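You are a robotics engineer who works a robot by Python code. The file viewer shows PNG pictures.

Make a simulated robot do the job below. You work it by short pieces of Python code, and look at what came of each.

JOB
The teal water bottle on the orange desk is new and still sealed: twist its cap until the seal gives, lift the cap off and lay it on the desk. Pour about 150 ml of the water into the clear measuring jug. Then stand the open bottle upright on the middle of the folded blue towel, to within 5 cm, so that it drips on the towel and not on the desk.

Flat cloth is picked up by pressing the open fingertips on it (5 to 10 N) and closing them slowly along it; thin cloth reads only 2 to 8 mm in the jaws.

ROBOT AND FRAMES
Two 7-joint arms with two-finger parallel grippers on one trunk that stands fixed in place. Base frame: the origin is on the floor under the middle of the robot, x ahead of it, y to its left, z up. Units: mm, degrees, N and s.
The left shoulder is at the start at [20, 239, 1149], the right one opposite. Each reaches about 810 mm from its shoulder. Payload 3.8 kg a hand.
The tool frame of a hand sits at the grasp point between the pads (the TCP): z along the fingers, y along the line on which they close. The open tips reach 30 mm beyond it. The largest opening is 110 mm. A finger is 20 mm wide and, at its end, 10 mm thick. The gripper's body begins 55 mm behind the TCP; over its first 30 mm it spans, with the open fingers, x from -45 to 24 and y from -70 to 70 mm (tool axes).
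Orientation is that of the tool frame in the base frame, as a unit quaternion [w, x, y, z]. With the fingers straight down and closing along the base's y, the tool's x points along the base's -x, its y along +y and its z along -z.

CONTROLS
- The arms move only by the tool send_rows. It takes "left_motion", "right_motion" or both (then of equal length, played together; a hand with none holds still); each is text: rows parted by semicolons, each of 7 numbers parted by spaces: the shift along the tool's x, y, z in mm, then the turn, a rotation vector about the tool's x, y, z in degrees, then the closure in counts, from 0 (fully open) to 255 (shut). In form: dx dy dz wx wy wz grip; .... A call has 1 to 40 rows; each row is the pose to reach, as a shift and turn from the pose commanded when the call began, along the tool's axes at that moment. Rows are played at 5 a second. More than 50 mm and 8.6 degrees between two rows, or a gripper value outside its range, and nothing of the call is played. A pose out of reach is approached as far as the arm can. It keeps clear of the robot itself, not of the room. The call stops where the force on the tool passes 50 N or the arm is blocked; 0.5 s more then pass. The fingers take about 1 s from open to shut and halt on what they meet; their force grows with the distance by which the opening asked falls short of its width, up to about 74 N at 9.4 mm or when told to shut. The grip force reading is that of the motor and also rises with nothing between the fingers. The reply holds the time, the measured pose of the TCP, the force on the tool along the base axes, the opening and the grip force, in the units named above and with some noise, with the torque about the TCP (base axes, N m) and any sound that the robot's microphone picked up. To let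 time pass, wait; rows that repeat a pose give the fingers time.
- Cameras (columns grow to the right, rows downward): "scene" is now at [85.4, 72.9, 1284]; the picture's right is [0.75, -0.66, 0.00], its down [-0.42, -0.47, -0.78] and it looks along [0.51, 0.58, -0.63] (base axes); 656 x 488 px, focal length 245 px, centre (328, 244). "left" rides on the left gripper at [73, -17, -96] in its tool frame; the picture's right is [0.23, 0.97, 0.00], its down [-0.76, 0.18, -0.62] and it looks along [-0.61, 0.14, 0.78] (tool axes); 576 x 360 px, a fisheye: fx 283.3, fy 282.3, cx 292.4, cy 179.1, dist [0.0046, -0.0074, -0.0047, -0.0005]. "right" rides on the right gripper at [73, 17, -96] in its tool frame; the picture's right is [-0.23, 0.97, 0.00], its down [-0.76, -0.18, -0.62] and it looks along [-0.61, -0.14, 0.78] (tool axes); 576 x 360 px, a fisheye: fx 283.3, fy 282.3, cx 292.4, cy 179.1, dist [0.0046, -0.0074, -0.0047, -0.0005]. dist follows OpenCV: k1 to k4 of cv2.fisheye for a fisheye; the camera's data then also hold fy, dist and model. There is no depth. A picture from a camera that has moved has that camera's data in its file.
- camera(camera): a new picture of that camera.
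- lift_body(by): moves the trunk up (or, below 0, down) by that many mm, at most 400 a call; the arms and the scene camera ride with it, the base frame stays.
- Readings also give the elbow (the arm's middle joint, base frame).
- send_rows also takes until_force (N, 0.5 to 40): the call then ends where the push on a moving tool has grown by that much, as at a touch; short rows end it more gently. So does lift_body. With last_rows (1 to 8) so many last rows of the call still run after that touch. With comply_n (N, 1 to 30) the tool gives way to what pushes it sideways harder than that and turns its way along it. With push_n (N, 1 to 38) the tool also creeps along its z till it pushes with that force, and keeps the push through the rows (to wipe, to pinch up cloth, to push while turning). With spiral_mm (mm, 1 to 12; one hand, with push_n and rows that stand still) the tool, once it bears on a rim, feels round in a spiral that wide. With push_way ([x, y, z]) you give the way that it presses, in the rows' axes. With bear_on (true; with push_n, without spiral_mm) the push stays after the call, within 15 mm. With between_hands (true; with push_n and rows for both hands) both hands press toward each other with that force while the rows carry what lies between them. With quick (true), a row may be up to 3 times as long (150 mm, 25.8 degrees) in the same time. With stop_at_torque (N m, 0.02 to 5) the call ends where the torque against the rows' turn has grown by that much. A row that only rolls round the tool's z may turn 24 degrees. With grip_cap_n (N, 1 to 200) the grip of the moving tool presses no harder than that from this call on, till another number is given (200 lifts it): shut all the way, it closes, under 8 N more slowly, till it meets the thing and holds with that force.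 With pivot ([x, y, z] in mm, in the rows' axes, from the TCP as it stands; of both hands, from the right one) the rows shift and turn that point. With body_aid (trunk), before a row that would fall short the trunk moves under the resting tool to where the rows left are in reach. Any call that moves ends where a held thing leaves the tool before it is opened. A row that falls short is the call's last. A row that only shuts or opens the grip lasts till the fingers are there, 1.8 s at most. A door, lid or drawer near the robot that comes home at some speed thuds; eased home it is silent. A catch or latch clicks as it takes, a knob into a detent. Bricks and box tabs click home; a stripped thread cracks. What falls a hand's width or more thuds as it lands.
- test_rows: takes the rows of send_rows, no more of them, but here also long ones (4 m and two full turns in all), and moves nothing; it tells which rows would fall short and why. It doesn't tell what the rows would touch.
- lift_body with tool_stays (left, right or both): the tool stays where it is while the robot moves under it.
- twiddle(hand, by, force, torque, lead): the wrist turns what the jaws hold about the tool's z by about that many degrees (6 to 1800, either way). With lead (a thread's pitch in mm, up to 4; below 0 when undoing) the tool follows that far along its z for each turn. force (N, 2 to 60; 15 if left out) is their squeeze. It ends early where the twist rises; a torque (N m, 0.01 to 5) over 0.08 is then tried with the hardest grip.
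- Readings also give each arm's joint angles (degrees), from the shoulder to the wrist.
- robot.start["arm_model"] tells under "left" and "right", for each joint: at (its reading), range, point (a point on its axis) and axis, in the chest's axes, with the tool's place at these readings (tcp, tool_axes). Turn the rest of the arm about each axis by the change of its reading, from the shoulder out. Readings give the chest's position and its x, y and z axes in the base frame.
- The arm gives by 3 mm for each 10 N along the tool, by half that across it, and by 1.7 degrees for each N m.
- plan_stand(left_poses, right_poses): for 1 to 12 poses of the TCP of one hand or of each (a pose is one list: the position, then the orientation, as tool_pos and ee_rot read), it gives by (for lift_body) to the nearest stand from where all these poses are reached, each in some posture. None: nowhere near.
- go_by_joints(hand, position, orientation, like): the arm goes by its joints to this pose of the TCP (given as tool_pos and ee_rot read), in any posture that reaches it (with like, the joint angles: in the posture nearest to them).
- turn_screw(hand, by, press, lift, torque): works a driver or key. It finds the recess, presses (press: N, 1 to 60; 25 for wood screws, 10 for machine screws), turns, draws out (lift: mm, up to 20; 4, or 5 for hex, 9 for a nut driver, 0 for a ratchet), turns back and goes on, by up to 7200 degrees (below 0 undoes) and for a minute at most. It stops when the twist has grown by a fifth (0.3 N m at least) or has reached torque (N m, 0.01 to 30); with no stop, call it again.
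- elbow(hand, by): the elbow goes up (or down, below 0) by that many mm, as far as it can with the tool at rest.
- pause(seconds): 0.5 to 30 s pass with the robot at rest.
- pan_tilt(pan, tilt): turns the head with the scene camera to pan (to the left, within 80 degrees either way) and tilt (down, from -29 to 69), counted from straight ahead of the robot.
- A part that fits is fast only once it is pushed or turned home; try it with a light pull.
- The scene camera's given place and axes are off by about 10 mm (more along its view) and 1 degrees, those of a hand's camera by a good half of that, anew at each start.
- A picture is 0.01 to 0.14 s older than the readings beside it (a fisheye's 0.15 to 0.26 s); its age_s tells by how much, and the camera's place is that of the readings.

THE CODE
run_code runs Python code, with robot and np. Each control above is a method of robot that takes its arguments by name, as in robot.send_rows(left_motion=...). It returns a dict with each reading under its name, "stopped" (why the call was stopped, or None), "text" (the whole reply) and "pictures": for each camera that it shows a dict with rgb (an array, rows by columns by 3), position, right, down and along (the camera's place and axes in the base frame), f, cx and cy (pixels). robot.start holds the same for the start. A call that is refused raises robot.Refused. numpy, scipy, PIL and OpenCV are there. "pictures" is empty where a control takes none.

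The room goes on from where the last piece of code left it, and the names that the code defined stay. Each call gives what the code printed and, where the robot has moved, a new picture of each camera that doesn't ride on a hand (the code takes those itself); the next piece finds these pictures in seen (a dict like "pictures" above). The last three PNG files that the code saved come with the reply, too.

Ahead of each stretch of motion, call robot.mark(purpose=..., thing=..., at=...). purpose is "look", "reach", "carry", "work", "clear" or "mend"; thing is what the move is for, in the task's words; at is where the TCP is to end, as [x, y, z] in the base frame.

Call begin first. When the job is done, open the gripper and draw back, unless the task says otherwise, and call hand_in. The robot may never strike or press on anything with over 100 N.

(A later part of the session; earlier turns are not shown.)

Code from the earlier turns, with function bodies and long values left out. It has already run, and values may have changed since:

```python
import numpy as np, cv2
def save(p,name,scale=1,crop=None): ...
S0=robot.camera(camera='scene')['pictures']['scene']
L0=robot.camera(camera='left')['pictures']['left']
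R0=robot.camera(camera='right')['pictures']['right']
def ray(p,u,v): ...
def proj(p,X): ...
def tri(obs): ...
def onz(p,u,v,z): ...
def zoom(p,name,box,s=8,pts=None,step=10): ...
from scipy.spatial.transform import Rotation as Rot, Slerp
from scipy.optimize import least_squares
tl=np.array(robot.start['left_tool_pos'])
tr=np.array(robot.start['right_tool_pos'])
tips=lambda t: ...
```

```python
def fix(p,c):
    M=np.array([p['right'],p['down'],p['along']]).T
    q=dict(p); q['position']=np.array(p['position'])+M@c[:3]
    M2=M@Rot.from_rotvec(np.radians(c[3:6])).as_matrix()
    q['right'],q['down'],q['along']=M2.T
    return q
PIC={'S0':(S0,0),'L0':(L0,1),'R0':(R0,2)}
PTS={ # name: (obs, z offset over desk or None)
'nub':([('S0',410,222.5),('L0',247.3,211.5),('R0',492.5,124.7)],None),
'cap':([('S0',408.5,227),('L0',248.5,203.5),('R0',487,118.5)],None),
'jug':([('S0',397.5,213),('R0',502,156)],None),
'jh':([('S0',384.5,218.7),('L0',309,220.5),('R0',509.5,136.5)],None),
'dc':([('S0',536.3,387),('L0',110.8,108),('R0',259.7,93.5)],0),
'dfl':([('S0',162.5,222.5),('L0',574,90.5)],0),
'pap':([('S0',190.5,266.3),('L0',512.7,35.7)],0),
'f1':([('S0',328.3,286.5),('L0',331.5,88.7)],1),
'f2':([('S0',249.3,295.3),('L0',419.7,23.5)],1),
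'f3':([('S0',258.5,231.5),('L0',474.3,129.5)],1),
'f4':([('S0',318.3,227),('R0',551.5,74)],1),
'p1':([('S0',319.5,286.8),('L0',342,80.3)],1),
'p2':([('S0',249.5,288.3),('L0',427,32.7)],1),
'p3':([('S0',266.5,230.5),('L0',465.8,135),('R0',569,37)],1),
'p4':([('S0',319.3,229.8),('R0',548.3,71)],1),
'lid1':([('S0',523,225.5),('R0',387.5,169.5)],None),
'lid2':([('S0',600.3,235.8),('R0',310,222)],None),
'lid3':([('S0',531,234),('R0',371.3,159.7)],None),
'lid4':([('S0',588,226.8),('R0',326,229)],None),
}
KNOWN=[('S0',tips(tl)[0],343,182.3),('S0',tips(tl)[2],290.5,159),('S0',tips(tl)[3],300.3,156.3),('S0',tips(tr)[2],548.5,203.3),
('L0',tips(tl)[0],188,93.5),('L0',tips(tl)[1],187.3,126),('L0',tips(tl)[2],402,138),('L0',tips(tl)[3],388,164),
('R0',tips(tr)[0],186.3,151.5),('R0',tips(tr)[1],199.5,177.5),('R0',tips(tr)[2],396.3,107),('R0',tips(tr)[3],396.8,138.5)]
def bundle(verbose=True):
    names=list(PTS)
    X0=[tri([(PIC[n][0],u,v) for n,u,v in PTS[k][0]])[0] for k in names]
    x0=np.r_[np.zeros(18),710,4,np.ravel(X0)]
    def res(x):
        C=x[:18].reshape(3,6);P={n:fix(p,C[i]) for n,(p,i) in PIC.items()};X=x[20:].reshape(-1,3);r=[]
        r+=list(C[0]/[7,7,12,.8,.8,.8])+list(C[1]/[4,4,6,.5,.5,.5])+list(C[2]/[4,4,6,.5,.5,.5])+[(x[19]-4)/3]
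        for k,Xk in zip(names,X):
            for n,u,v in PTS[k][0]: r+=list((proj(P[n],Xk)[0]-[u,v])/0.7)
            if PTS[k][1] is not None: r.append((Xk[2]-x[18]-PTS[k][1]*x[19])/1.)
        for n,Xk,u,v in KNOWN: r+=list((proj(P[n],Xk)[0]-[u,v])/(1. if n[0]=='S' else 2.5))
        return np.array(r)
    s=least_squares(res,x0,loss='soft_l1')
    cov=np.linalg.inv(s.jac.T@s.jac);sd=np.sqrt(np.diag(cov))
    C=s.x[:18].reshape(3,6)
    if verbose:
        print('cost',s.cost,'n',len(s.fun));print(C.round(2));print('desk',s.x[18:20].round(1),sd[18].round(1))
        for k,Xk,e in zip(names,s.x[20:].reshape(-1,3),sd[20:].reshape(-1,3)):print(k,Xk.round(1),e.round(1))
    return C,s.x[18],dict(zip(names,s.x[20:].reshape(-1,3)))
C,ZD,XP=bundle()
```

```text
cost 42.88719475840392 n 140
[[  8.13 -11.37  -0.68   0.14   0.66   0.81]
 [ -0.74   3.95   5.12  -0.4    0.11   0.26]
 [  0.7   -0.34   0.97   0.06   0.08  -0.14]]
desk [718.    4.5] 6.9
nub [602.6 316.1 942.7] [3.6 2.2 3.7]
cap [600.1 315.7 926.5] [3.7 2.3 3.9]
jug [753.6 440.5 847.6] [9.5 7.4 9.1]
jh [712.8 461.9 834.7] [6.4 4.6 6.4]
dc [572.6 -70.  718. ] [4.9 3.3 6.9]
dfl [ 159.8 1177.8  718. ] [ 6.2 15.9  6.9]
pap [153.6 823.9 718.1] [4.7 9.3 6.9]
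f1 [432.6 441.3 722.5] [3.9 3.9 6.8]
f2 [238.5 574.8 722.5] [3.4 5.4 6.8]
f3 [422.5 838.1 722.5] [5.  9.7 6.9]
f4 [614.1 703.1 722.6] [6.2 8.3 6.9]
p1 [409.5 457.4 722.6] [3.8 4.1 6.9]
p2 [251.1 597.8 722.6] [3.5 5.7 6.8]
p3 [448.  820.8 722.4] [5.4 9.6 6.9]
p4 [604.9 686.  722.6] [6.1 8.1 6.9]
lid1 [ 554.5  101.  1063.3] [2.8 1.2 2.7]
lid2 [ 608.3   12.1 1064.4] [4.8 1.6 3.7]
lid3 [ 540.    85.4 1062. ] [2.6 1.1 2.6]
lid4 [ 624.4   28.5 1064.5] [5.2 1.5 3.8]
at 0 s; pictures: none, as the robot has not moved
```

```python
S,L,R=fix(S0,C[0]),fix(L0,C[1]),fix(R0,C[2])
def circ(c,r,z,n=40):
    a=np.linspace(0,2*np.pi,n,endpoint=False);return np.c_[c[0]+r*np.cos(a),c[1]+r*np.sin(a),np.full(n,z)]
B=np.array([601,316.]);J=np.array([752,439.])
pts=np.vstack([circ(B,37,725),circ(B,37,880),circ(B,29,926),circ(B,29,904),circ(B,10,943,16),circ(J,47,848),circ(J,42,720)])
zoom(S,'s.png',(350,195,450,305),8,pts)
zoom(L,'l.png',(215,115,335,245),8,pts)
zoom(R,'r.png',(410,50,535,185),8,pts)
for z in (735,750):
    print(z,[onz(S,u,v,z) for u,v in[(282,350),(294,296),(374,299),(382,356)]],[onz(L,u,v,z) for u,v in[(216,38),(264,97),(359,44)]],onz(R,433,21,z))
print('box',[onz(S,u,v,720) for u,v in[(460,347),(502,349),(423,254)]],[onz(S,u,v,755) for u,v in[(426,246),(455,246)]])
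print('desk',[onz(S,u,v,720) for u,v in[(446,229.5),(230,375),(400,382)]])
print('org',[onz(S,u,v,720) for u,v in[(192,348),(229,322),(239,299),(205,322)]])
```

```text
735 [array([211.3, 362.6, 735. ]), array([327.9, 473.7, 735. ]), array([488.5, 311.1, 735. ]), array([373.6, 193.8, 735. ])] [array([370.9, 192.2, 735. ]), array([478.6, 307.6, 735. ]), array([322.3, 463.7, 735. ])] [473.8 307.1 735. ]
750 [array([208.2, 354.8, 750. ]), array([321.7, 462.9, 750. ]), array([478. , 304.7, 750. ]), array([366.2, 190.5, 750. ])] [array([367.5, 195.5, 750. ]), array([472.3, 307.8, 750. ]), array([320.2, 459.5, 750. ])] [471.2 299.9 750. ]
box [array([539.3,  81.9, 720. ]), array([609.2,  10.8, 720. ]), array([781.5, 326.6, 720. ])] [array([784.8, 326.4, 755. ]), array([858.1, 258.6, 755. ])]
desk [array([982.3, 343.4, 720. ]), array([ 95.4, 400.9, 720. ]), array([363.7, 134.4, 720. ])]
org [array([ 55. , 523.9, 720. ]), array([153.9, 531.4, 720. ]), array([209.4, 584.4, 720. ]), array([106.5, 575. , 720. ])]
at 0 s; pictures: s.png, l.png, r.png
```

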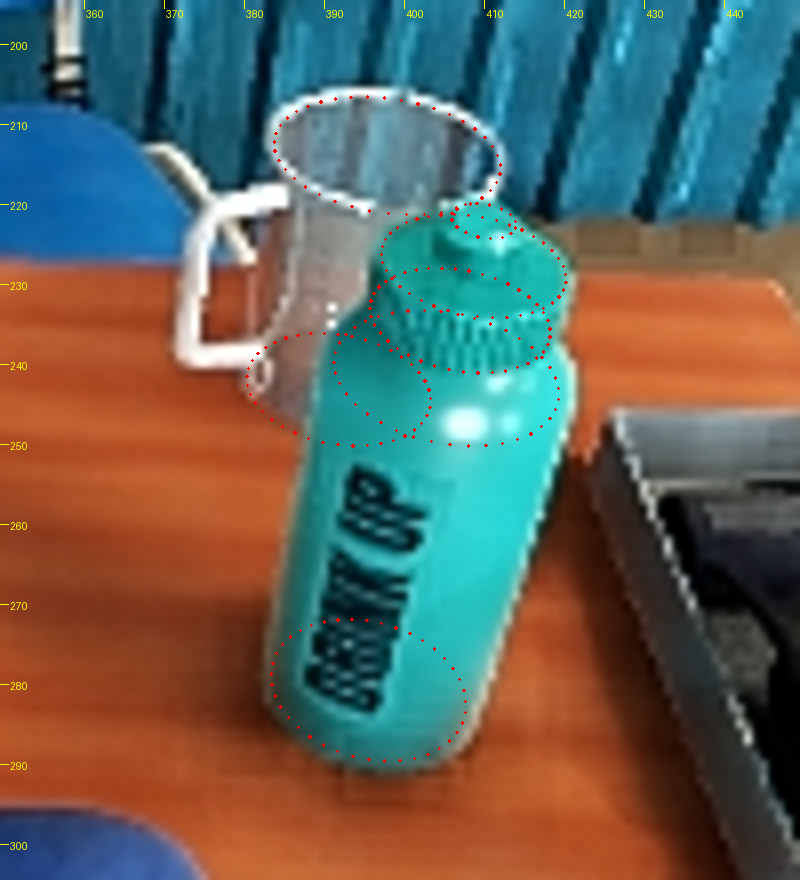

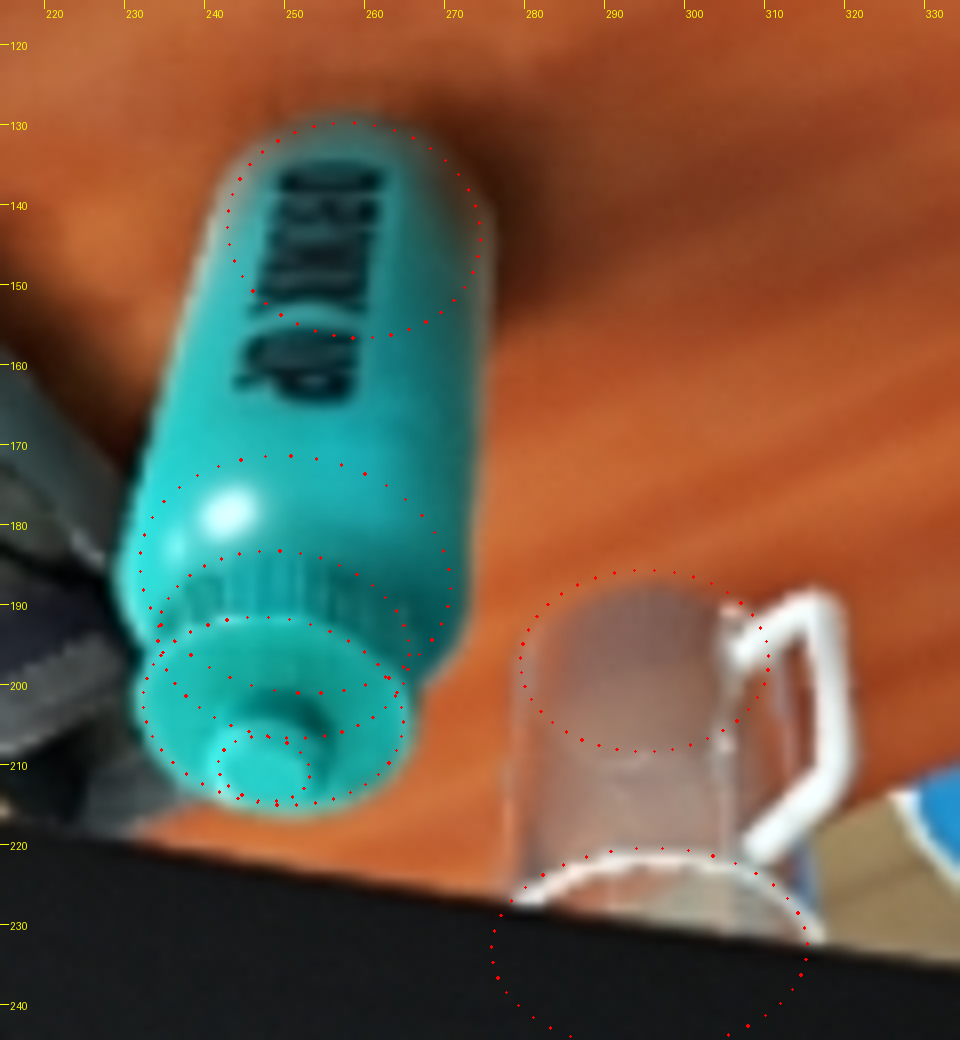

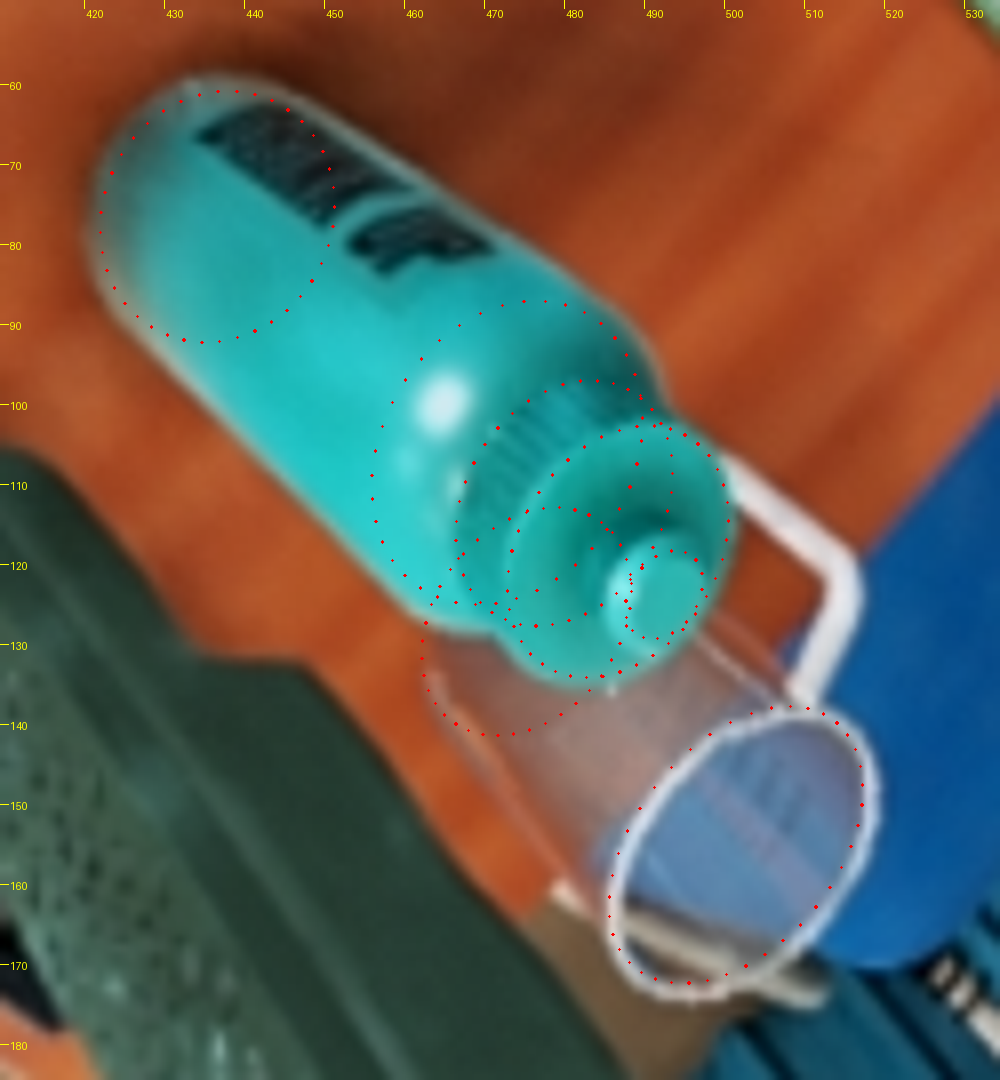

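```python
r=robot.camera(camera='scene');print(r.keys());print(r['text'])
AM=robot.start['arm_model']
def fk(hand,q,chest=(0,0,1149),allp=False):
    m=AM[hand];Rm=np.eye(3);t=np.zeros(3);P=[]
    for i in range(7):
        a=np.array(m['axis'][i]);a=a/np.linalg.norm(a);p=np.array(m['point'][i])
        P.append(Rm@p+t+chest)
        Ri=Rot.from_rotvec(a*np.radians(q[i]-m['at'][i])).as_matrix()
        t=Rm@(p-Ri@p)+t;Rm=Rm@Ri
    pos=Rm@np.array(m['tcp'])+t+chest;Rt=Rm@np.array(m['tool_axes']).T
    return (pos,Rt,np.array(P)) if allp else (pos,Rt)
def ik(hand,pos,Rt,q0,chest=(0,0,1149),w=0.01):
    rg=np.array(AM[hand]['range'])
    def f(q):
        p,Rr=fk(hand,q,chest)
        return np.r_[p-pos,np.degrees(Rot.from_matrix(Rr@Rt.T).as_rotvec())*3,w*(q-q0)]
    s=least_squares(f,np.clip(q0,rg[:,0]+1,rg[:,1]-1),bounds=(rg[:,0],rg[:,1]),max_nfev=60)
    return s.x,np.linalg.norm(s.fun[:6])
def quat(Rm):
    x,y,z,w=Rot.from_matrix(Rm).as_quat();return [float(w),float(x),float(y),float(z)]
def mat(q): return Rot.from_quat([q[1],q[2],q[3],q[0]]).as_matrix()
def rv(axis,deg): axis=np.array(axis,float);return Rot.from_rotvec(axis/np.linalg.norm(axis)*np.radians(deg)).as_matrix()
def side(yaw,tilt,up=True):
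    z=np.array([np.cos(np.radians(tilt)),0,-np.sin(np.radians(tilt))]);x=np.array([np.sin(np.radians(tilt)),0,np.cos(np.radians(tilt))])*(1 if up else -1)
    return rv([0,0,1],yaw)@np.array([x,np.cross(z,x),z]).T
def down(yaw): return rv([0,0,1],yaw)@np.diag([-1.,1,-1])
np.set_printoptions(suppress=True,linewidth=170,precision=2)
ql=np.array(robot.start['left_joint angles']);qr=np.array(robot.start['right_joint angles'])
rng=np.random.default_rng(0)
for up,tilt in((True,10),(False,25)):
  for nm,pos,Rt in (('grasp',[601,316,800],side(-20,tilt,up)),('twist',[400,180,850],side(-45,tilt,up)),('pour',[694,545,890],rv([np.cos(.5),np.sin(.5),0],80)@side(29,tilt,up))):
    print(up,nm)
    for k in range(7):
        rg=np.array(AM['left']['range']);q0=rng.uniform(rg[:,0],rg[:,1]) if k else ql
        q,e=ik('left',np.array(pos),Rt,q0,(0,0,1030))
        if e<1: print('  ',q.round(),fk('left',q,(0,0,1030),True)[2][3].round())
```

```text
dict_keys(['stopped', 'text', 'taken', 'pictures'])
taken
True grasp
   [ 39.  57. -55.  92. 164.   9.  82.] [156. 497. 890.]
   [  46.  -23.   65.   92. -152.   80.  -83.] [250. 138. 826.]
   [  46.  -23.   65.   92. -152.   80.  -83.] [250. 138. 826.]
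   [  19.   37.  -14.   92. -122.   23.  -18.] [133. 427. 792.]
   [  19.   10.   15.   92. -126.   49.  -46.] [152. 300. 741.]
True twist
   [-66. 115.  27. 134. 115.  35. 141.] [ 166.  526. 1066.]
   [ 33.  75. -61. 134. -27. -12. -89.] [ 90. 544. 948.]
   [ -1.  -5.  19. 134.  62. -81. 135.] [ 43. 221. 708.]
   [ 56.  77. -86. 134. -44. -16. -69.] [105. 546. 974.]
True pour
   [ 47.  27. -10.  57. -42. -35. 165.] [253. 379. 854.]
   [  66.   -6.   70.   56. -164.    7. -157.] [319. 231. 907.]
   [  57.   41.  -49.   56.  -27.  -45. -172.] [247. 434. 907.]
False grasp
   [-66. 138.  21.  94. 132.  27. -13.] [ 255.  448. 1105.]
   [  90.   60. -117.   94.   -7.  -14.  101.] [ 206.  504. 1016.]
   [  30.   -4.   28.   94. -150.   74.  133.] [203. 233. 763.]
   [  32.   50.  -33.   94. -130.   33. -172.] [158. 475. 857.]
   [ 24.  35. -12.  94.  49. -46.  -9.] [155. 421. 799.]
False twist
   [-66. 110.  40. 137.  -9. -19.  93.] [ 145.  536. 1061.]
   [ 119.   68. -147.  137.  -18.  -20.  103.] [ 152.  531. 1076.]
   [-66. 110.  40. 137.  -9. -19.  93.] [ 145.  536. 1061.]
   [  15.  -23.   29.  137. -142.  112.  128.] [123. 126. 745.]
   [-66. 110.  40. 137.  -9. -19.  93.] [ 145.  536. 1061.]
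   [   2.   38.   -4.  137. -122.   60.  172.] [ 60. 436. 776.]
False pour
   [ 68.  35. -66.  45. -18. -60.  13.] [284. 402. 938.]
   [ 60.   2.  38.  45.  82.  28. 165.] [310. 268. 888.]
   [ 96.   4. 147.  45.  82. -35.  63.] [ 342.  275. 1038.]
   [ 74.  36. -81.  45.  -9. -62.  18.] [287. 407. 958.]
at 0 s; pictures: none, as the robot has not moved
```

```python
import itertools
def box(c,M,h):
    P=[]
    for s in itertools.product((-1,1),repeat=2):
        for ax in range(3):
            for t in np.linspace(-1,1,9):
                v=list(s);v.insert(ax,t);P.append(c+M@(np.array(v)*h))
    return np.array(P)
M=np.array([L0['right'],L0['down'],L0['along']]).T
pts=np.vstack([box(L0['position']-M[:,2]*12,M,np.array([16,16,12])),circ(tl,32,tl[2]+105),circ(tl,34,tl[2]+130)])
zoom(S,'s.png',(220,0,400,120),6,pts,step=20)
ax=[np.cos(np.radians(27)),np.sin(np.radians(27)),0]
LP=[[601,316,798]+quat(side(-25,10)),[410,175,845]+quat(side(-45,10)),[694,545,850]+quat(rv(ax,45)@side(27,10)),[694,545,880]+quat(rv(ax,85)@side(27,10)),[343,328,828]+quat(side(-25,10))]
RP=[[410,175,983]+quat(down(y)) for y in(-90,0,90,180)]+[[410,175,1030]+quat(down(230)),[450,160,752]+quat(down(135))]
print(robot.plan_stand(left_poses=LP,right_poses=RP))
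for cz in (1060,):
    q=np.array([39,57,-55,92,150,9,82.])
    for p in LP:
        q,e=ik('left',np.array(p[:3]),mat(p[3:]),q,(0,0,cz));print(q.round(),round(e,1),fk('left',q,(0,0,cz),True)[2][[3,5]].round().tolist())
    q=qr
    for p in RP:
        q,e=ik('right',np.array(p[:3]),mat(p[3:]),q,(0,0,cz));print(q.round(),round(e,1),fk('right',q,(0,0,cz),True)[2][[3,5]].round().tolist())
```

```text
{'stopped': None, 'text': 'by: None', 'by': None, 'pictures': {}}
[ 34.  54. -49.  85. 155.  -2.  86.] 0.0 [[154.0, 485.0, 898.0], [431.0, 395.0, 831.0]]
[ 23.  69. -54. 129. 154.  10.  85.] 0.0 [[90.0, 531.0, 940.0], [278.0, 307.0, 878.0]]
[ 57.  42. -59.  51. 156.  38.  51.] 0.0 [[245.0, 434.0, 933.0], [538.0, 439.0, 873.0]]
[ 62.  43. -70.  52. 153.  45.  21.] 0.0 [[251.0, 437.0, 951.0], [542.0, 431.0, 883.0]]
[ 41.  96. -93. 133.  97.  37. 146.] 0.0 [[16.0, 562.0, 1062.0], [173.0, 407.0, 861.0]]
[  98.  -21.  -77.   54.   90. -103.  165.] 0.0 [[308.0, -98.0, 1107.0], [410.0, 175.0, 1173.0]]
[  98.  -21.  -77.   54.   90. -103.   75.] 0.0 [[308.0, -98.0, 1107.0], [410.0, 175.0, 1173.0]]
[  98.  -21.  -77.   54.   90. -103.  -15.] 0.0 [[308.0, -98.0, 1107.0], [410.0, 175.0, 1173.0]]
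[  98.  -21.  -77.   54.   90. -103. -105.] 0.0 [[308.0, -98.0, 1107.0], [410.0, 175.0, 1173.0]]
[ 103.  -23.  -73.   48.   92. -107. -157.] 0.0 [[297.0, -88.0, 1134.0], [410.0, 175.0, 1220.0]]
[ 73. -21. -87.  43.  73. -85. -70.] 0.0 [[298.0, -95.0, 978.0], [450.0, 160.0, 942.0]]
at 0 s; pictures: scene, s.png
```

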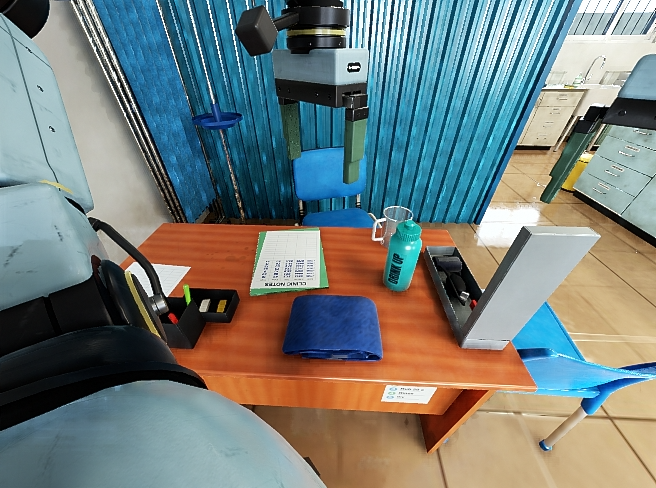

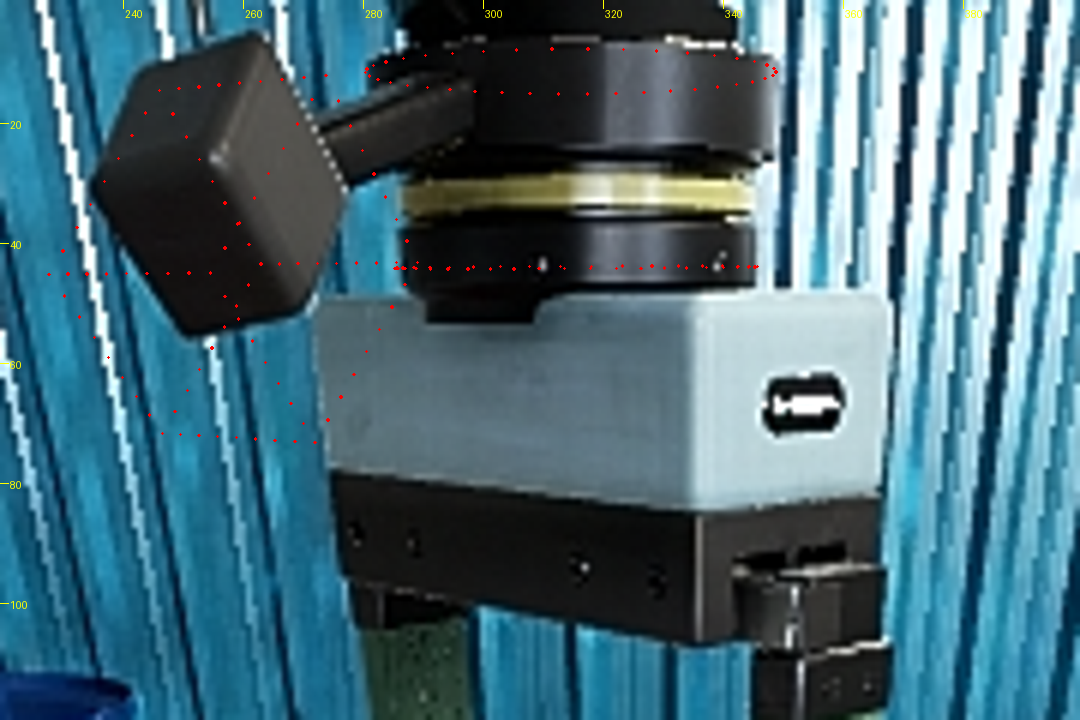

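```python
for p in LP: print('L',p[:3],robot.plan_stand(left_poses=[p])['by'])
for p in RP: print('R',p[:3],robot.plan_stand(right_poses=[p])['by'])
for xy in [(410,175),(390,160),(370,150),(350,150),(330,200),(420,120),(440,100),(460,80),(420,140),(450,120),(480,80),(470,100),(500,40)]:
    print(xy,[robot.plan_stand(right_poses=[[*xy,z]+quat(down(60))])['by'] for z in (752,980)])
```

```text
L [601, 316, 798] -100.0
L [410, 175, 845] 0.0
L [694, 545, 850] -200.0
L [694, 545, 880] -200.0
L [343, 328, 828] 0.0
R [410, 175, 983] 0.0
R [410, 175, 983] 0.0
R [410, 175, 983] 0.0
R [410, 175, 983] 0.0
R [410, 175, 1030] 0.0
R [450, 160, 752] -200.0
(410, 175) [-200.0, 0.0]
(390, 160) [-200.0, 0.0]
(370, 150) [-200.0, 0.0]
(350, 150) [-200.0, 0.0]
(330, 200) [-200.0, 0.0]
(420, 120) [-200.0, 0.0]
(440, 100) [-200.0, 0.0]
(460, 80) [-200.0, 0.0]
(420, 140) [-200.0, 0.0]
(450, 120) [-200.0, 0.0]
(480, 80) [-200.0, 0.0]
(470, 100) [-200.0, 0.0]
(500, 40) [-200.0, 0.0]
at 0 s; pictures: scene
```

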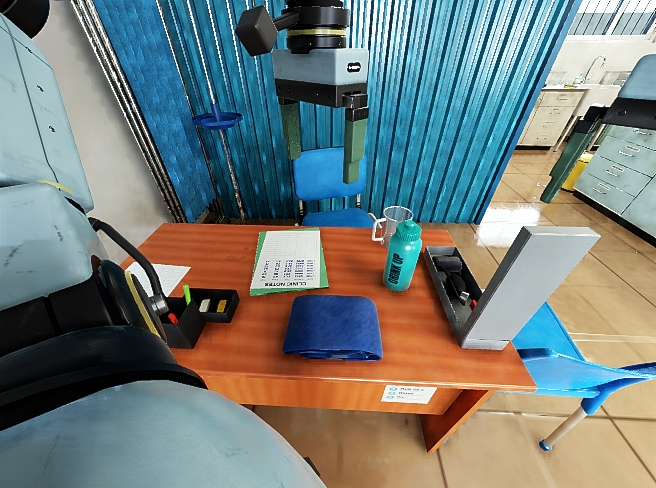

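```python
ST=dict(robot.start)
def upd(r):
    for k,v in r.items():
        if k not in('pictures',): ST[k]=v
    return r
def pose(h): return np.array(ST[h+'_tool_pos'],float),mat(ST[h+'_ee_rot'])
def rows(base,poses,grip):
    p0,R0_=base;out=[];prev=np.zeros(3)
    g=np.broadcast_to(grip,(len(poses),))
    for (p,Rm),gi in zip(poses,g):
        d=R0_.T@(np.array(p)-p0);w=Rot.from_matrix(R0_.T@Rm).as_rotvec();n=np.linalg.norm(w)
        if n>1e-6:
            w2=w/n*(n-2*np.pi)
            if np.linalg.norm(w2-prev)<np.linalg.norm(w-prev): w=w2
        prev=w
        out.append(' '.join('%.2f'%v for v in np.r_[d,np.degrees(w)])+' %d'%gi)
    return '; '.join(out)
def path(way,step=35,ang=7,n=None,ease=True,blend=0.5):
    # smooth path through way points (corners rounded), evenly timed with eased ends
    P=np.array([w[0] for w in way],float);Rs=Rot.from_matrix([w[1] for w in way])
    seg=[max(np.linalg.norm(P[i+1]-P[i])/step,np.degrees((Rs[i+1]*Rs[i].inv()).magnitude())/ang,1e-3) for i in range(len(P)-1)]
    T=np.r_[0,np.cumsum(seg)];sl=Slerp(T,Rs)
    if n is None:n=int(np.ceil(T[-1]+(1.4 if ease else 0)))
    v=np.ones(n)
    if ease and n>=4: v[0]=v[-1]=.45;v[1]=v[-2]=.85
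    t=np.cumsum(v)/v.sum()*T[-1];t[-1]=T[-1];out=[]
    hw=blend*min(seg)
    for ti in t:
        h=min(hw,ti,T[-1]-ti);tt=np.clip(np.linspace(ti-h,ti+h,9),0,T[-1])
        out.append((np.array([np.interp(tt,T,P[:,k]).mean() for k in range(3)]),sl(tt).mean().as_matrix()))
    return out
def test(h,way,**k):
    ps=path([pose(h)]+way,**k);r=robot.test_rows(**{h+'_motion':rows(pose(h),ps,0)});print(len(ps),r['text'][:700]);return r
A=np.array
test('right',[(A([410,175,1050]),down(-85)),(A([410,175,983]),down(-85)),(A([410,175,983]),down(60)),(A([410,175,983]),down(220)),(A([410,175,1030]),down(220)),(A([450,160,752]),down(135))],n=40,blend=0)
test('left',[(A([500,363,818]),side(-25,10)),(A([601,316,798]),side(-25,10)),(A([410,175,845]),side(-45,10)),(A([694,545,850]),side(27,10)),(A([694,545,880]),rv(ax,85)@side(27,10))],n=40,blend=0)
print(Rot.from_matrix(side(-25,10)@pose('left')[1].T).as_rotvec(degrees=True))
for i in range(len(LP)):
    print([robot.plan_stand(left_poses=[LP[2],LP[i]])['by']],end='')
for i in range(len(RP)):
    print([robot.plan_stand(right_poses=[RP[5],RP[i]])['by']],end='')
```

```text
40 right hand would fall short: row 39, 40 (row 39: the arm would meet the robot's body; short by 38.0 mm and 10.0 degrees; the last pose is in reach with the trunk moved by -100.0 mm; with body_aid the robot looks for a place from which the rows are in reach)
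40 left hand would fall short: row 11, 12, 13, 14, 15, 16, 17, 18, 19, 20, 21, 22, 23, 24, 25, 26, 27, 28, 29, 30, 31, 32, 33, 34, 35, 36, 37, 38, 39, 40 (row 11: joint 1, 5 at its end (1 is at the shoulder); short by 5.0 mm and 2.0 degrees; another posture of the arm reaches the last pose; with body_aid the robot looks for a place from which the rows are in reach)
[-102.4    22.7   122.03]
[-200.0][-200.0][-200.0][-200.0][-100.0][None][None][None][None][None][-200.0]
at 0 s; pictures: scene
```

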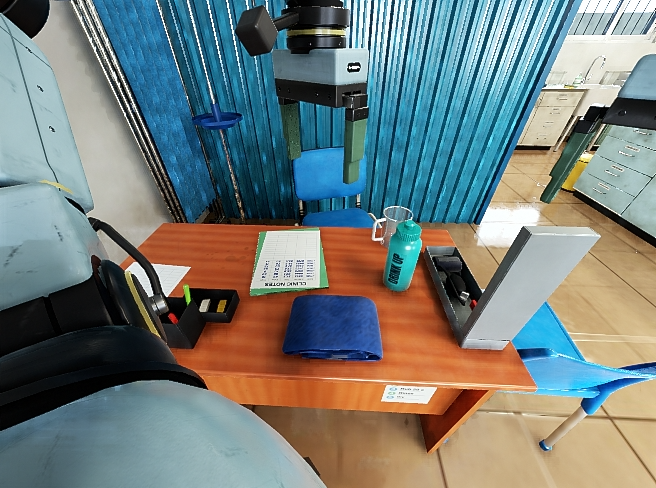

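```python
for dz in (100,120):
  D=A([0,0,dz])
  for cp in ([450,160,752],[440,150,752]):
    test('right',[(A([400,170,1040])+D,down(-85)),(A([400,170,975])+D,down(-85)),(A([400,170,975])+D,down(60)),(A([400,170,975])+D,down(230)),(A([400,170,1015])+D,down(230)),(A(cp)+D,down(190))],n=40,blend=0)
cz=1040
Rg=side(-20,10);G=A([601,316,800.]);PG=G-115*Rg[:,2]
rg=A(AM['left']['range'])
def ikel(hand,pos,Rt,q0,j3,chest):
    rg=A(AM[hand]['range'])*1.5
    def f(q):
        p,Rr=fk(hand,q,chest);return np.r_[p-pos,np.degrees(Rot.from_matrix(Rr@Rt.T).as_rotvec())*3,q[2]-j3]
    s=least_squares(f,q0);return s.x,np.linalg.norm(s.fun)
for nm,p,Rr in(('pre',PG,Rg),('g',G,Rg),('tw',A([400,170,840]),side(-45,10)),('pour',A([694,545,880]),rv(ax,80)@side(27,10)),('towel',A([343,328,830]),side(-30,10))):
    print(nm)
    for j3 in(-40,-55,-70,-85,-100):
        q,e=ikel('left',p,Rr,A([39,57,j3,92,130,9,82.]),j3,(0,0,cz));print('  ',q.round(),round(e,1),fk('left',q,(0,0,cz),True)[2][3].round())
```

```text
40 every row is in reach
40 every row is in reach
40 every row is in reach
40 every row is in reach
pre
   [ 15.  76. -40. 112. 129.  14. 121.] 0.0 [ 67. 546. 950.]
   [ 27.  78. -55. 112. 123.  17. 130.] 0.0 [ 76. 549. 968.]
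   [ 40.  80. -70. 112. 120.  20. 135.] 0.0 [ 83. 551. 981.]
   [ 53.  80. -85. 112. 118.  22. 138.] 0.0 [ 89. 551. 992.]
   [  67.   80. -100.  112.  117.   24.  141.] 0.0 [  96.  551. 1002.]
g
   [ 29.  52. -40.  91. 205.   8.  33.] 0.0 [145. 480. 864.]
   [ 39.  57. -55.  91. 157.   8.  89.] 0.0 [156. 495. 896.]
   [ 49.  59. -70.  91. 133.  12. 119.] 0.0 [168. 502. 924.]
   [ 59.  61. -85.  91. 124.  17. 134.] 0.0 [179. 505. 948.]
   [  70.   60. -100.   91.  120.   22.  143.] 0.0 [192. 505. 972.]
tw
   [ 12.  67. -40. 132. 186.  12.  50.] 0.0 [ 73. 527. 903.]
   [ 25.  71. -55. 132. 158.  12.  82.] 0.0 [ 89. 535. 930.]
   [ 38.  73. -70. 132. 142.  15. 100.] 0.0 [102. 539. 951.]
   [ 52.  74. -85. 132. 133.  18. 111.] 0.0 [114. 540. 969.]
   [  65.   74. -100.  132.  127.   21.  119.] 0.0 [125. 540. 985.]
pour
   [ 52.  38. -40.  55. 147.  40.   6.] 0.0 [243. 424. 897.]
   [ 58.  42. -55.  55. 153.  43.  14.] 0.0 [245. 437. 919.]
   [ 64.  45. -70.  55. 158.  46.  21.] 0.0 [249. 446. 941.]
   [ 71.  46. -85.  55. 163.  47.  28.] 0.0 [254. 449. 963.]
   [  78.   45. -100.   55.  168.   49.   35.] 0.0 [260. 448. 985.]
towel
   [-16. 106. -40. 133.  93.  46. 157.] 0.0 [  62.  553. 1104.]
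   [  3. 102. -55. 133.  91.  39. 157.] 0.0 [  35.  559. 1085.]
   [ 20. 100. -70. 133.  89.  35. 157.] 0.0 [  19.  561. 1072.]
   [ 37. 100. -85. 133.  88.  32. 157.] 0.0 [   7.  562. 1062.]
   [  53.  100. -100.  133.   87.   29.  157.] 0.0 [  -4.  561. 1052.]
at 0 s; pictures: scene
```

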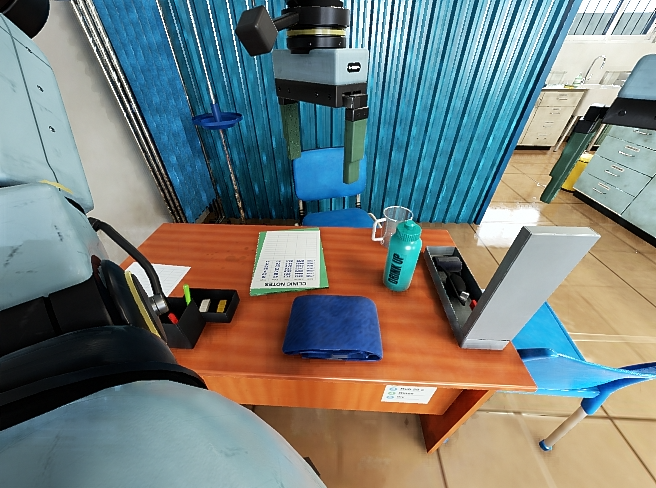

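```python
PG=G-130*Rg[:,2]+[0,0,35]
qa,e=ikel('left',PG,Rg,A([39,57,-70,92,130,9,82.]),-70,(0,0,cz));qb=qa+[0,0,0,0,-180,0,-180];qb[5]*=-1
print(PG,qa,qb)
for qe in(qa,qb):
    for t in np.linspace(0,1,11):
        p,Rr,P=fk('left',ql+(qe-ql)*t,(0,0,cz),True);print(round(t,1),p.round(),Rr[:,2],(p+Rr@[80,-17,-110]).round(),P[3].round(),P[5].round())
    print()
```

```text
[480.7  359.79 857.57] [ 43.31  85.28 -70.   117.91 127.48  18.51 130.3 ] [ 43.31  85.28 -70.   117.91 -52.52 -18.51 -49.7 ]
0.0 [ 313.  329. 1081.] [-0.  0. -1.] [ 233.  312. 1191.] [  61.  487. 1244.] [ 313.  329. 1271.]
0.1 [ 335.  342. 1059.] [ 0.11 -0.16 -0.98] [ 250.  322. 1164.] [  46.  504. 1224.] [ 314.  372. 1245.]
0.2 [ 358.  355. 1038.] [ 0.24 -0.29 -0.93] [ 271.  332. 1142.] [  34.  519. 1202.] [ 312.  411. 1214.]
0.3 [ 380.  367. 1017.] [ 0.36 -0.39 -0.84] [ 294.  343. 1122.] [  25.  532. 1177.] [ 310.  442. 1177.]
0.4 [401. 376. 996.] [ 0.49 -0.46 -0.74] [ 318.  355. 1103.] [  20.  543. 1152.] [ 308.  464. 1136.]
0.5 [420. 383. 973.] [ 0.6  -0.5  -0.63] [ 340.  369. 1084.] [  19.  551. 1125.] [ 307.  478. 1093.]
0.6 [438. 387. 951.] [ 0.69 -0.5  -0.52] [ 360.  382. 1063.] [  21.  557. 1099.] [ 306.  482. 1049.]
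0.7 [453. 386. 927.] [ 0.77 -0.48 -0.41] [ 376.  394. 1040.] [  27.  561. 1073.] [ 307.  478. 1005.]
0.8 [466. 381. 903.] [ 0.84 -0.45 -0.32] [ 388.  403. 1014.] [  37.  562. 1049.] [307. 466. 964.]
0.9 [475. 372. 880.] [ 0.89 -0.39 -0.24] [395. 408. 986.] [  49.  561. 1027.] [306. 447. 925.]
1.0 [481. 360. 858.] [ 0.93 -0.34 -0.17] [398. 408. 955.] [  65.  558. 1007.] [305. 424. 891.]

0.0 [ 313.  329. 1081.] [-0.  0. -1.] [ 233.  312. 1191.] [  61.  487. 1244.] [ 313.  329. 1271.]
0.1 [ 355.  399. 1061.] [ 0.21  0.14 -0.97] [ 252.  373. 1149.] [  46.  504. 1224.] [ 314.  372. 1245.]
0.2 [ 386.  466. 1047.] [ 0.39  0.29 -0.88] [ 268.  436. 1111.] [  34.  519. 1202.] [ 312.  411. 1214.]
0.3 [ 409.  521. 1036.] [ 0.52  0.42 -0.74] [ 282.  496. 1080.] [  25.  532. 1177.] [ 310.  442. 1177.]
0.4 [ 429.  559. 1024.] [ 0.63  0.5  -0.59] [ 296.  545. 1057.] [  20.  543. 1152.] [ 308.  464. 1136.]
0.5 [ 448.  575. 1010.] [ 0.74  0.51 -0.44] [ 314.  579. 1039.] [  19.  551. 1125.] [ 307.  478. 1093.]
0.6 [466. 568. 992.] [ 0.84  0.45 -0.3 ] [ 336.  591. 1027.] [  21.  557. 1099.] [ 306.  482. 1049.]
0.7 [483. 538. 968.] [ 0.93  0.32 -0.2 ] [ 361.  578. 1016.] [  27.  561. 1073.] [ 307.  478. 1005.]
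0.8 [493. 490. 938.] [ 0.98  0.13 -0.14] [ 384.  541. 1003.] [  37.  562. 1049.] [307. 466. 964.]
0.9 [494. 427. 901.] [ 0.99 -0.1  -0.13] [399. 481. 983.] [  49.  561. 1027.] [306. 447. 925.]
1.0 [481. 360. 857.] [ 0.93 -0.34 -0.17] [398. 408. 955.] [  65.  558. 1007.] [305. 424. 891.]
at 0 s; pictures: none, as the robot has not moved
```

```python
J=A([754,441.])
for yaw in(27,20,14):
  n=A([-np.sin(np.radians(yaw)),np.cos(np.radians(yaw))]);a=[n[1],-n[0],0]
  pe=np.r_[J+125*n,850]
  print('yaw',yaw)
  for t,til in((.25,0),(.5,0),(.75,0),(1,0),(1,80)):
    p=A([400,170,840])*(1-t)+pe*t+[0,0,til/2];Rr=rv(a,til)@side(-45+(yaw+45)*t,10)
    print(t,til,[ikel('left',p,Rr,A([39,57,j3,92,150,29,82.]),j3,(0,0,cz))[0].round().astype(int).tolist() for j3 in(-30,-60,-90)])
```

```text
yaw 27
0.25 0 [[10, 66, -30, 123, 178, 16, 64], [34, 75, -60, 123, 148, 20, 102], [60, 76, -90, 123, 137, 25, 117]]
0.5 0 [[18, 63, -30, 109, 177, 23, 67], [40, 71, -60, 109, 158, 26, 98], [65, 73, -90, 109, 149, 30, 114]]
0.75 0 [[30, 53, -30, 88, 178, 29, 62], [48, 62, -60, 88, 167, 31, 91], [69, 65, -90, 88, 161, 34, 109]]
1 0 [[49, 38, -30, 53, 166, 27, 62], [59, 46, -60, 53, 167, 30, 87], [73, 49, -90, 53, 170, 32, 106]]
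1 80 [[51, 35, -30, 54, 145, 37, -1], [61, 43, -60, 54, 155, 43, 15], [75, 46, -90, 54, 165, 46, 29]]
yaw 20
0.25 0 [[10, 67, -30, 121, 183, 13, 59], [34, 75, -60, 121, 145, 17, 104], [61, 76, -90, 121, 133, 22, 121]]
0.5 0 [[19, 63, -30, 106, 185, 17, 59], [41, 71, -60, 106, 156, 20, 100], [65, 73, -90, 106, 143, 24, 119]]
0.75 0 [[32, 53, -30, 84, 189, 21, 51], [49, 62, -60, 84, 167, 21, 90], [70, 65, -90, 84, 154, 25, 115]]
1 0 [[53, 38, -30, 44, 181, 15, 46], [61, 44, -60, 44, 168, 16, 84], [73, 47, -90, 44, 161, 18, 114]]
1 80 [[53, 36, -30, 48, 146, 25, -2], [62, 43, -60, 48, 152, 31, 18], [75, 45, -90, 48, 159, 35, 35]]
yaw 14
0.25 0 [[11, 66, -30, 120, 191, 11, 51], [35, 75, -60, 120, 143, 14, 107], [61, 76, -90, 120, 129, 19, 125]]
0.5 0 [[20, 62, -30, 103, 198, 13, 46], [42, 71, -60, 103, 153, 14, 102], [66, 73, -90, 103, 136, 19, 126]]
0.75 0 [[34, 52, -30, 79, 208, 15, 31], [50, 61, -60, 79, 167, 13, 88], [70, 64, -90, 79, 144, 17, 124]]
1 0 [[58, 36, -30, 32, 241, 7, -17], [65, 41, -60, 32, 177, 2, 73], [73, 42, -90, 32, 119, 7, 155]]
1 80 [[56, 35, -30, 40, 146, 14, -2], [64, 41, -60, 40, 145, 20, 25], [75, 44, -90, 40, 149, 24, 45]]
at 0 s; pictures: none, as the robot has not moved
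```

```python
D=A([0,0,110])
p0,R0l=pose('left')
def reachpath(p0,R0l,pe,Re,n):
    # swing the fingers forward and roll the hand on the way
    z0,z1=R0l[:,2],Re[:,2];axs=np.cross(z0,z1);an=np.degrees(np.arccos(z0@z1))
    Rm=rv(axs,an)@R0l;roll=np.degrees(np.arctan2(Rm[:,1]@Re[:,0],Rm[:,0]@Re[:,0]))
    out={}
    for ro in(roll,roll-360*np.sign(roll)):
        out[round(ro)]=[(p0+(pe-p0)*t,rv(axs,an*t)@R0l@rv([0,0,1],ro*t)) for t in np.linspace(0,1,n+1)[1:]]
    return out
ax=A([np.cos(np.radians(25)),np.sin(np.radians(25)),0])
for ro,ps in reachpath(p0,R0l,PG+D,Rg,10).items():
    ps=ps+path([(PG+D,Rg),(G+D,Rg),(A([400,170,840])+D,side(-45,10)),(A([700,555,850])+D,side(25,10)),(A([700,555,890])+D,rv(ax,92)@side(25,10)),(A([700,555,850])+D,side(25,10)),(A([343,328,830])+D,side(-30,10))],n=30,blend=0,ease=False)
    try: print(ro,robot.test_rows(left_motion=rows(pose('left'),ps,0))['text'])
    except robot.Refused as e: print(ro,e)
```

```text
-160 every row is in reach
200 every row is in reach
at 0 s; pictures: scene
```

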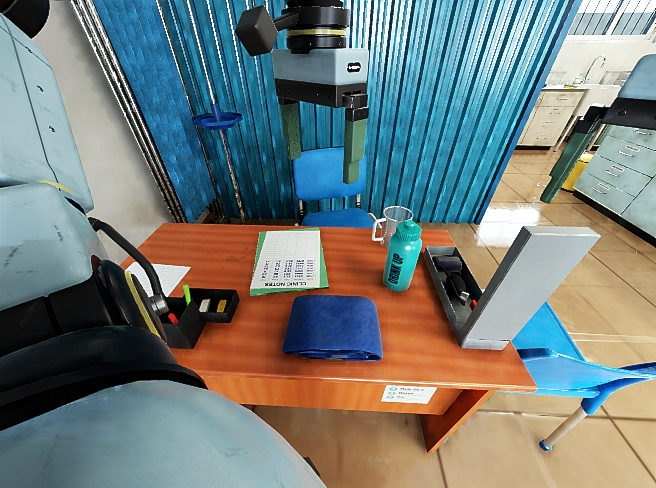

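```python
def show(r,hs=('left','right')):
    print('t',r.get('time_s'),'stopped:',r['stopped'],'chest',r.get('chest position'))
    for h in hs: print(h,r[h+'_tool_pos'],'F',r[h+'_contact_force'],'T',r[h+'_wrist_torque'],'w',r[h+'_width'],'g',r[h+'_finger_force'],'\n   q',r[h+'_joint angles'],'el',r[h+'_elbow'])
    for k in r:
        if k not in robot.start and k!='pictures': print(k,r[k])
robot.mark(purpose='reach',thing='teal water bottle',at=G.tolist())
r=upd(robot.lift_body(by=-110));show(r)
p0,R0l=pose('left')
fine=reachpath(p0,R0l,PG,Rg,1000);fine=fine[max(fine)]
n=29;v=np.ones(n);v[[0,-1]]=.45;v[[1,-2]]=.85;ps=[fine[int(round(t*1000))-1] for t in np.cumsum(v)/v.sum()]
print(max(np.degrees(Rot.from_matrix(a[1].T@b[1]).magnitude()) for a,b in zip(ps,ps[1:])))
m=rows(pose('left'),ps,0);t=robot.test_rows(left_motion=m)['text'];print(t)
if t.startswith('every'):
    r=upd(robot.send_rows(left_motion=m));show(r)
    L1=robot.camera(camera='left')['pictures']['left'];save(L1,'l.png',2)
```

```text
t 1.9 stopped: None chest [-0.7, 0.2, 1039.1]
left [313.8, 328.5, 1079.5] F [0.1, 0.0, -0.8] T [-0.02, 0.01, 0.01] w 110.0 g 0.2 
   q [-4.0, 127.3, 27.7, 115.0, 132.6, -91.3, 36.3] el [60.5, 485.1, 1247.5]
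right [450.8, 27.6, 1077.2] F [-0.6, -0.4, -0.4] T [0.04, 0.01, 0.03] w 110.0 g 0.1 
   q [105.7, 0.2, -69.2, 65.3, 96.4, -115.2, 69.3] el [325.8, -211.5, 1135.3]
7.966673747387869
every row is in reach
t 8.1 stopped: None chest [0.1, 0.4, 1039.4]
left [481.6, 361.9, 858.4] F [0.9, 0.6, 0.1] T [-0.02, -0.01, -0.01] w 110.0 g 0.0 
   q [-10.0, 67.9, -3.7, 118.1, 22.9, -11.0, -137.9] el [27.2, 535.5, 913.3]
right [450.2, 28.8, 1076.2] F [0.4, 0.5, 0.2] T [-0.03, 0.04, 0.02] w 110.0 g 0.0 
   q [105.7, 0.2, -69.2, 65.2, 96.4, -115.2, 69.3] el [326.5, -213.1, 1136.6]
left joints allow a turn about the tool's z of [110.0, -360.0]
the left forearm leant on something, up to 6 N
at 8 s; pictures: scene, l.png
```

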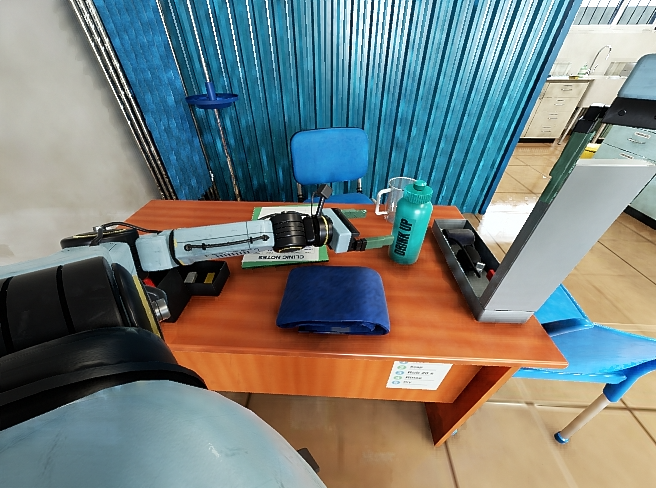

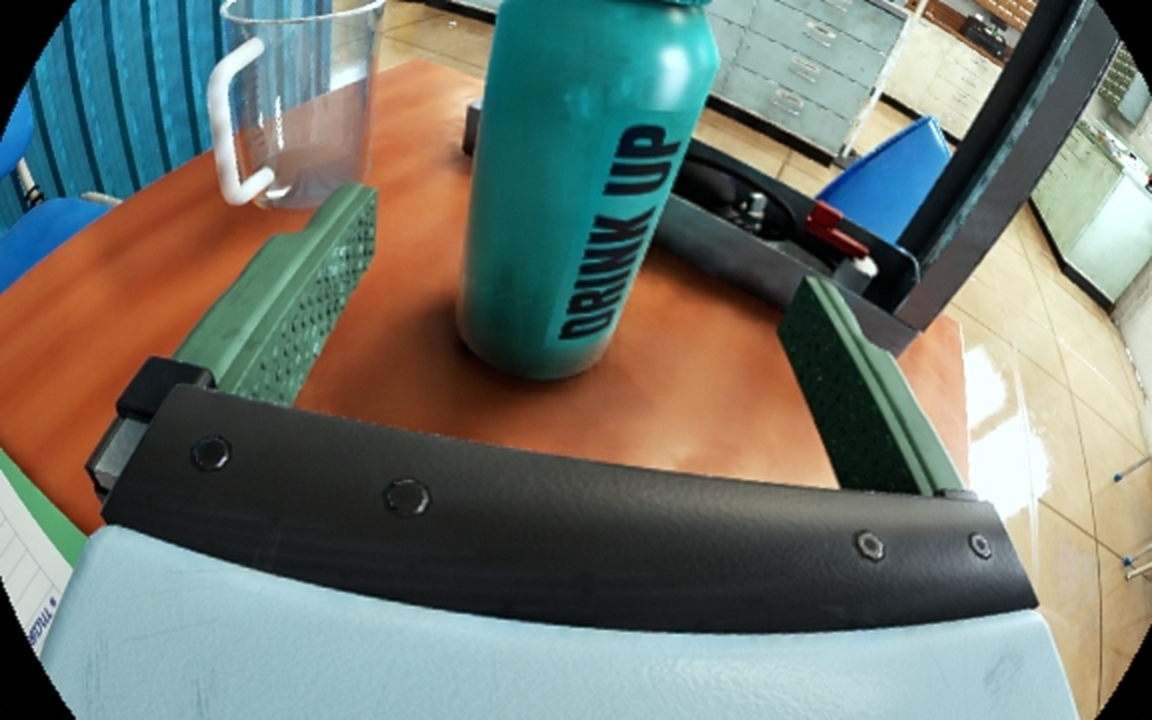

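```python
print(r['text'])
S1=seen['scene'];S1f=fix(S1,C[0]);print({k:v for k,v in S1.items() if k!='rgb'})
for z in(820,840,860,880): print('pen top',onz(S,185.5,284.5,z))
for z in(800,810,820): print('holder top',onz(S,176,323,z),onz(S,192,298,z))
org=[[55,523.9,720],[153.9,531.4,720],[209.4,584.4,720],[106.5,575,720]]
zoom(S1f,'s.png',(50,200,270,350),6,org+[onz(S,185.5,284.5,860),onz(S,170,314,820)],step=20)
```

```text
time_s: 8.1
left_tool_pos: [481.6, 361.9, 858.4]
left_ee_rot: [0.113, 0.754, -0.132, 0.633]
left_contact_force: [0.9, 0.6, 0.1]
left_wrist_torque: [-0.02, -0.01, -0.01]
left_width: 110.0
left_finger_force: 0.0
left_joint angles: [-10.0, 67.9, -3.7, 118.1, 22.9, -11.0, -137.9]
left_elbow: [27.2, 535.5, 913.3]
right_tool_pos: [450.2, 28.8, 1076.2]
right_ee_rot: [0.0, 0.0, 1.0, 0.0]
right_contact_force: [0.4, 0.5, 0.2]
right_wrist_torque: [-0.03, 0.04, 0.02]
right_width: 110.0
right_finger_force: 0.0
right_joint angles: [105.7, 0.2, -69.2, 65.2, 96.4, -115.2, 69.3]
right_elbow: [326.5, -213.1, 1136.6]
left joints allow a turn about the tool's z of: [110.0, -360.0]
the left forearm leant on something, up to 6 N
trunk travel left (down, up): [-136.0, 434.0]
chest position: [0.1, 0.4, 1039.4]
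chest axes: [[1.0, 0.0, -0.0001], [0.0, 1.0, 0.0001], [0.0001, -0.0001, 1.0]]
head pan, tilt: [48.5, 39.1]
{'position': array([  85.5,   72.8, 1173.9]), 'right': array([ 0.75, -0.66, -0.  ]), 'down': array([-0.42, -0.47, -0.78]), 'along': array([ 0.51,  0.58, -0.63]), 'f': 244.6, 'cx': 328.0, 'cy': 244.0, 'age_s': 0.045}
pen top [110.3 631.1 820. ]
pen top [109.7 607.4 840. ]
pen top [109.1 583.8 860. ]
pen top [108.4 560.2 880. ]
holder top [ 54.9 547.5 800. ] [107.6 596.5 800. ]
holder top [ 55.8 537.9 810. ] [107.4 585.9 810. ]
holder top [ 56.6 528.2 820. ] [107.1 575.2 820. ]
at 8 s; pictures: s.png
```

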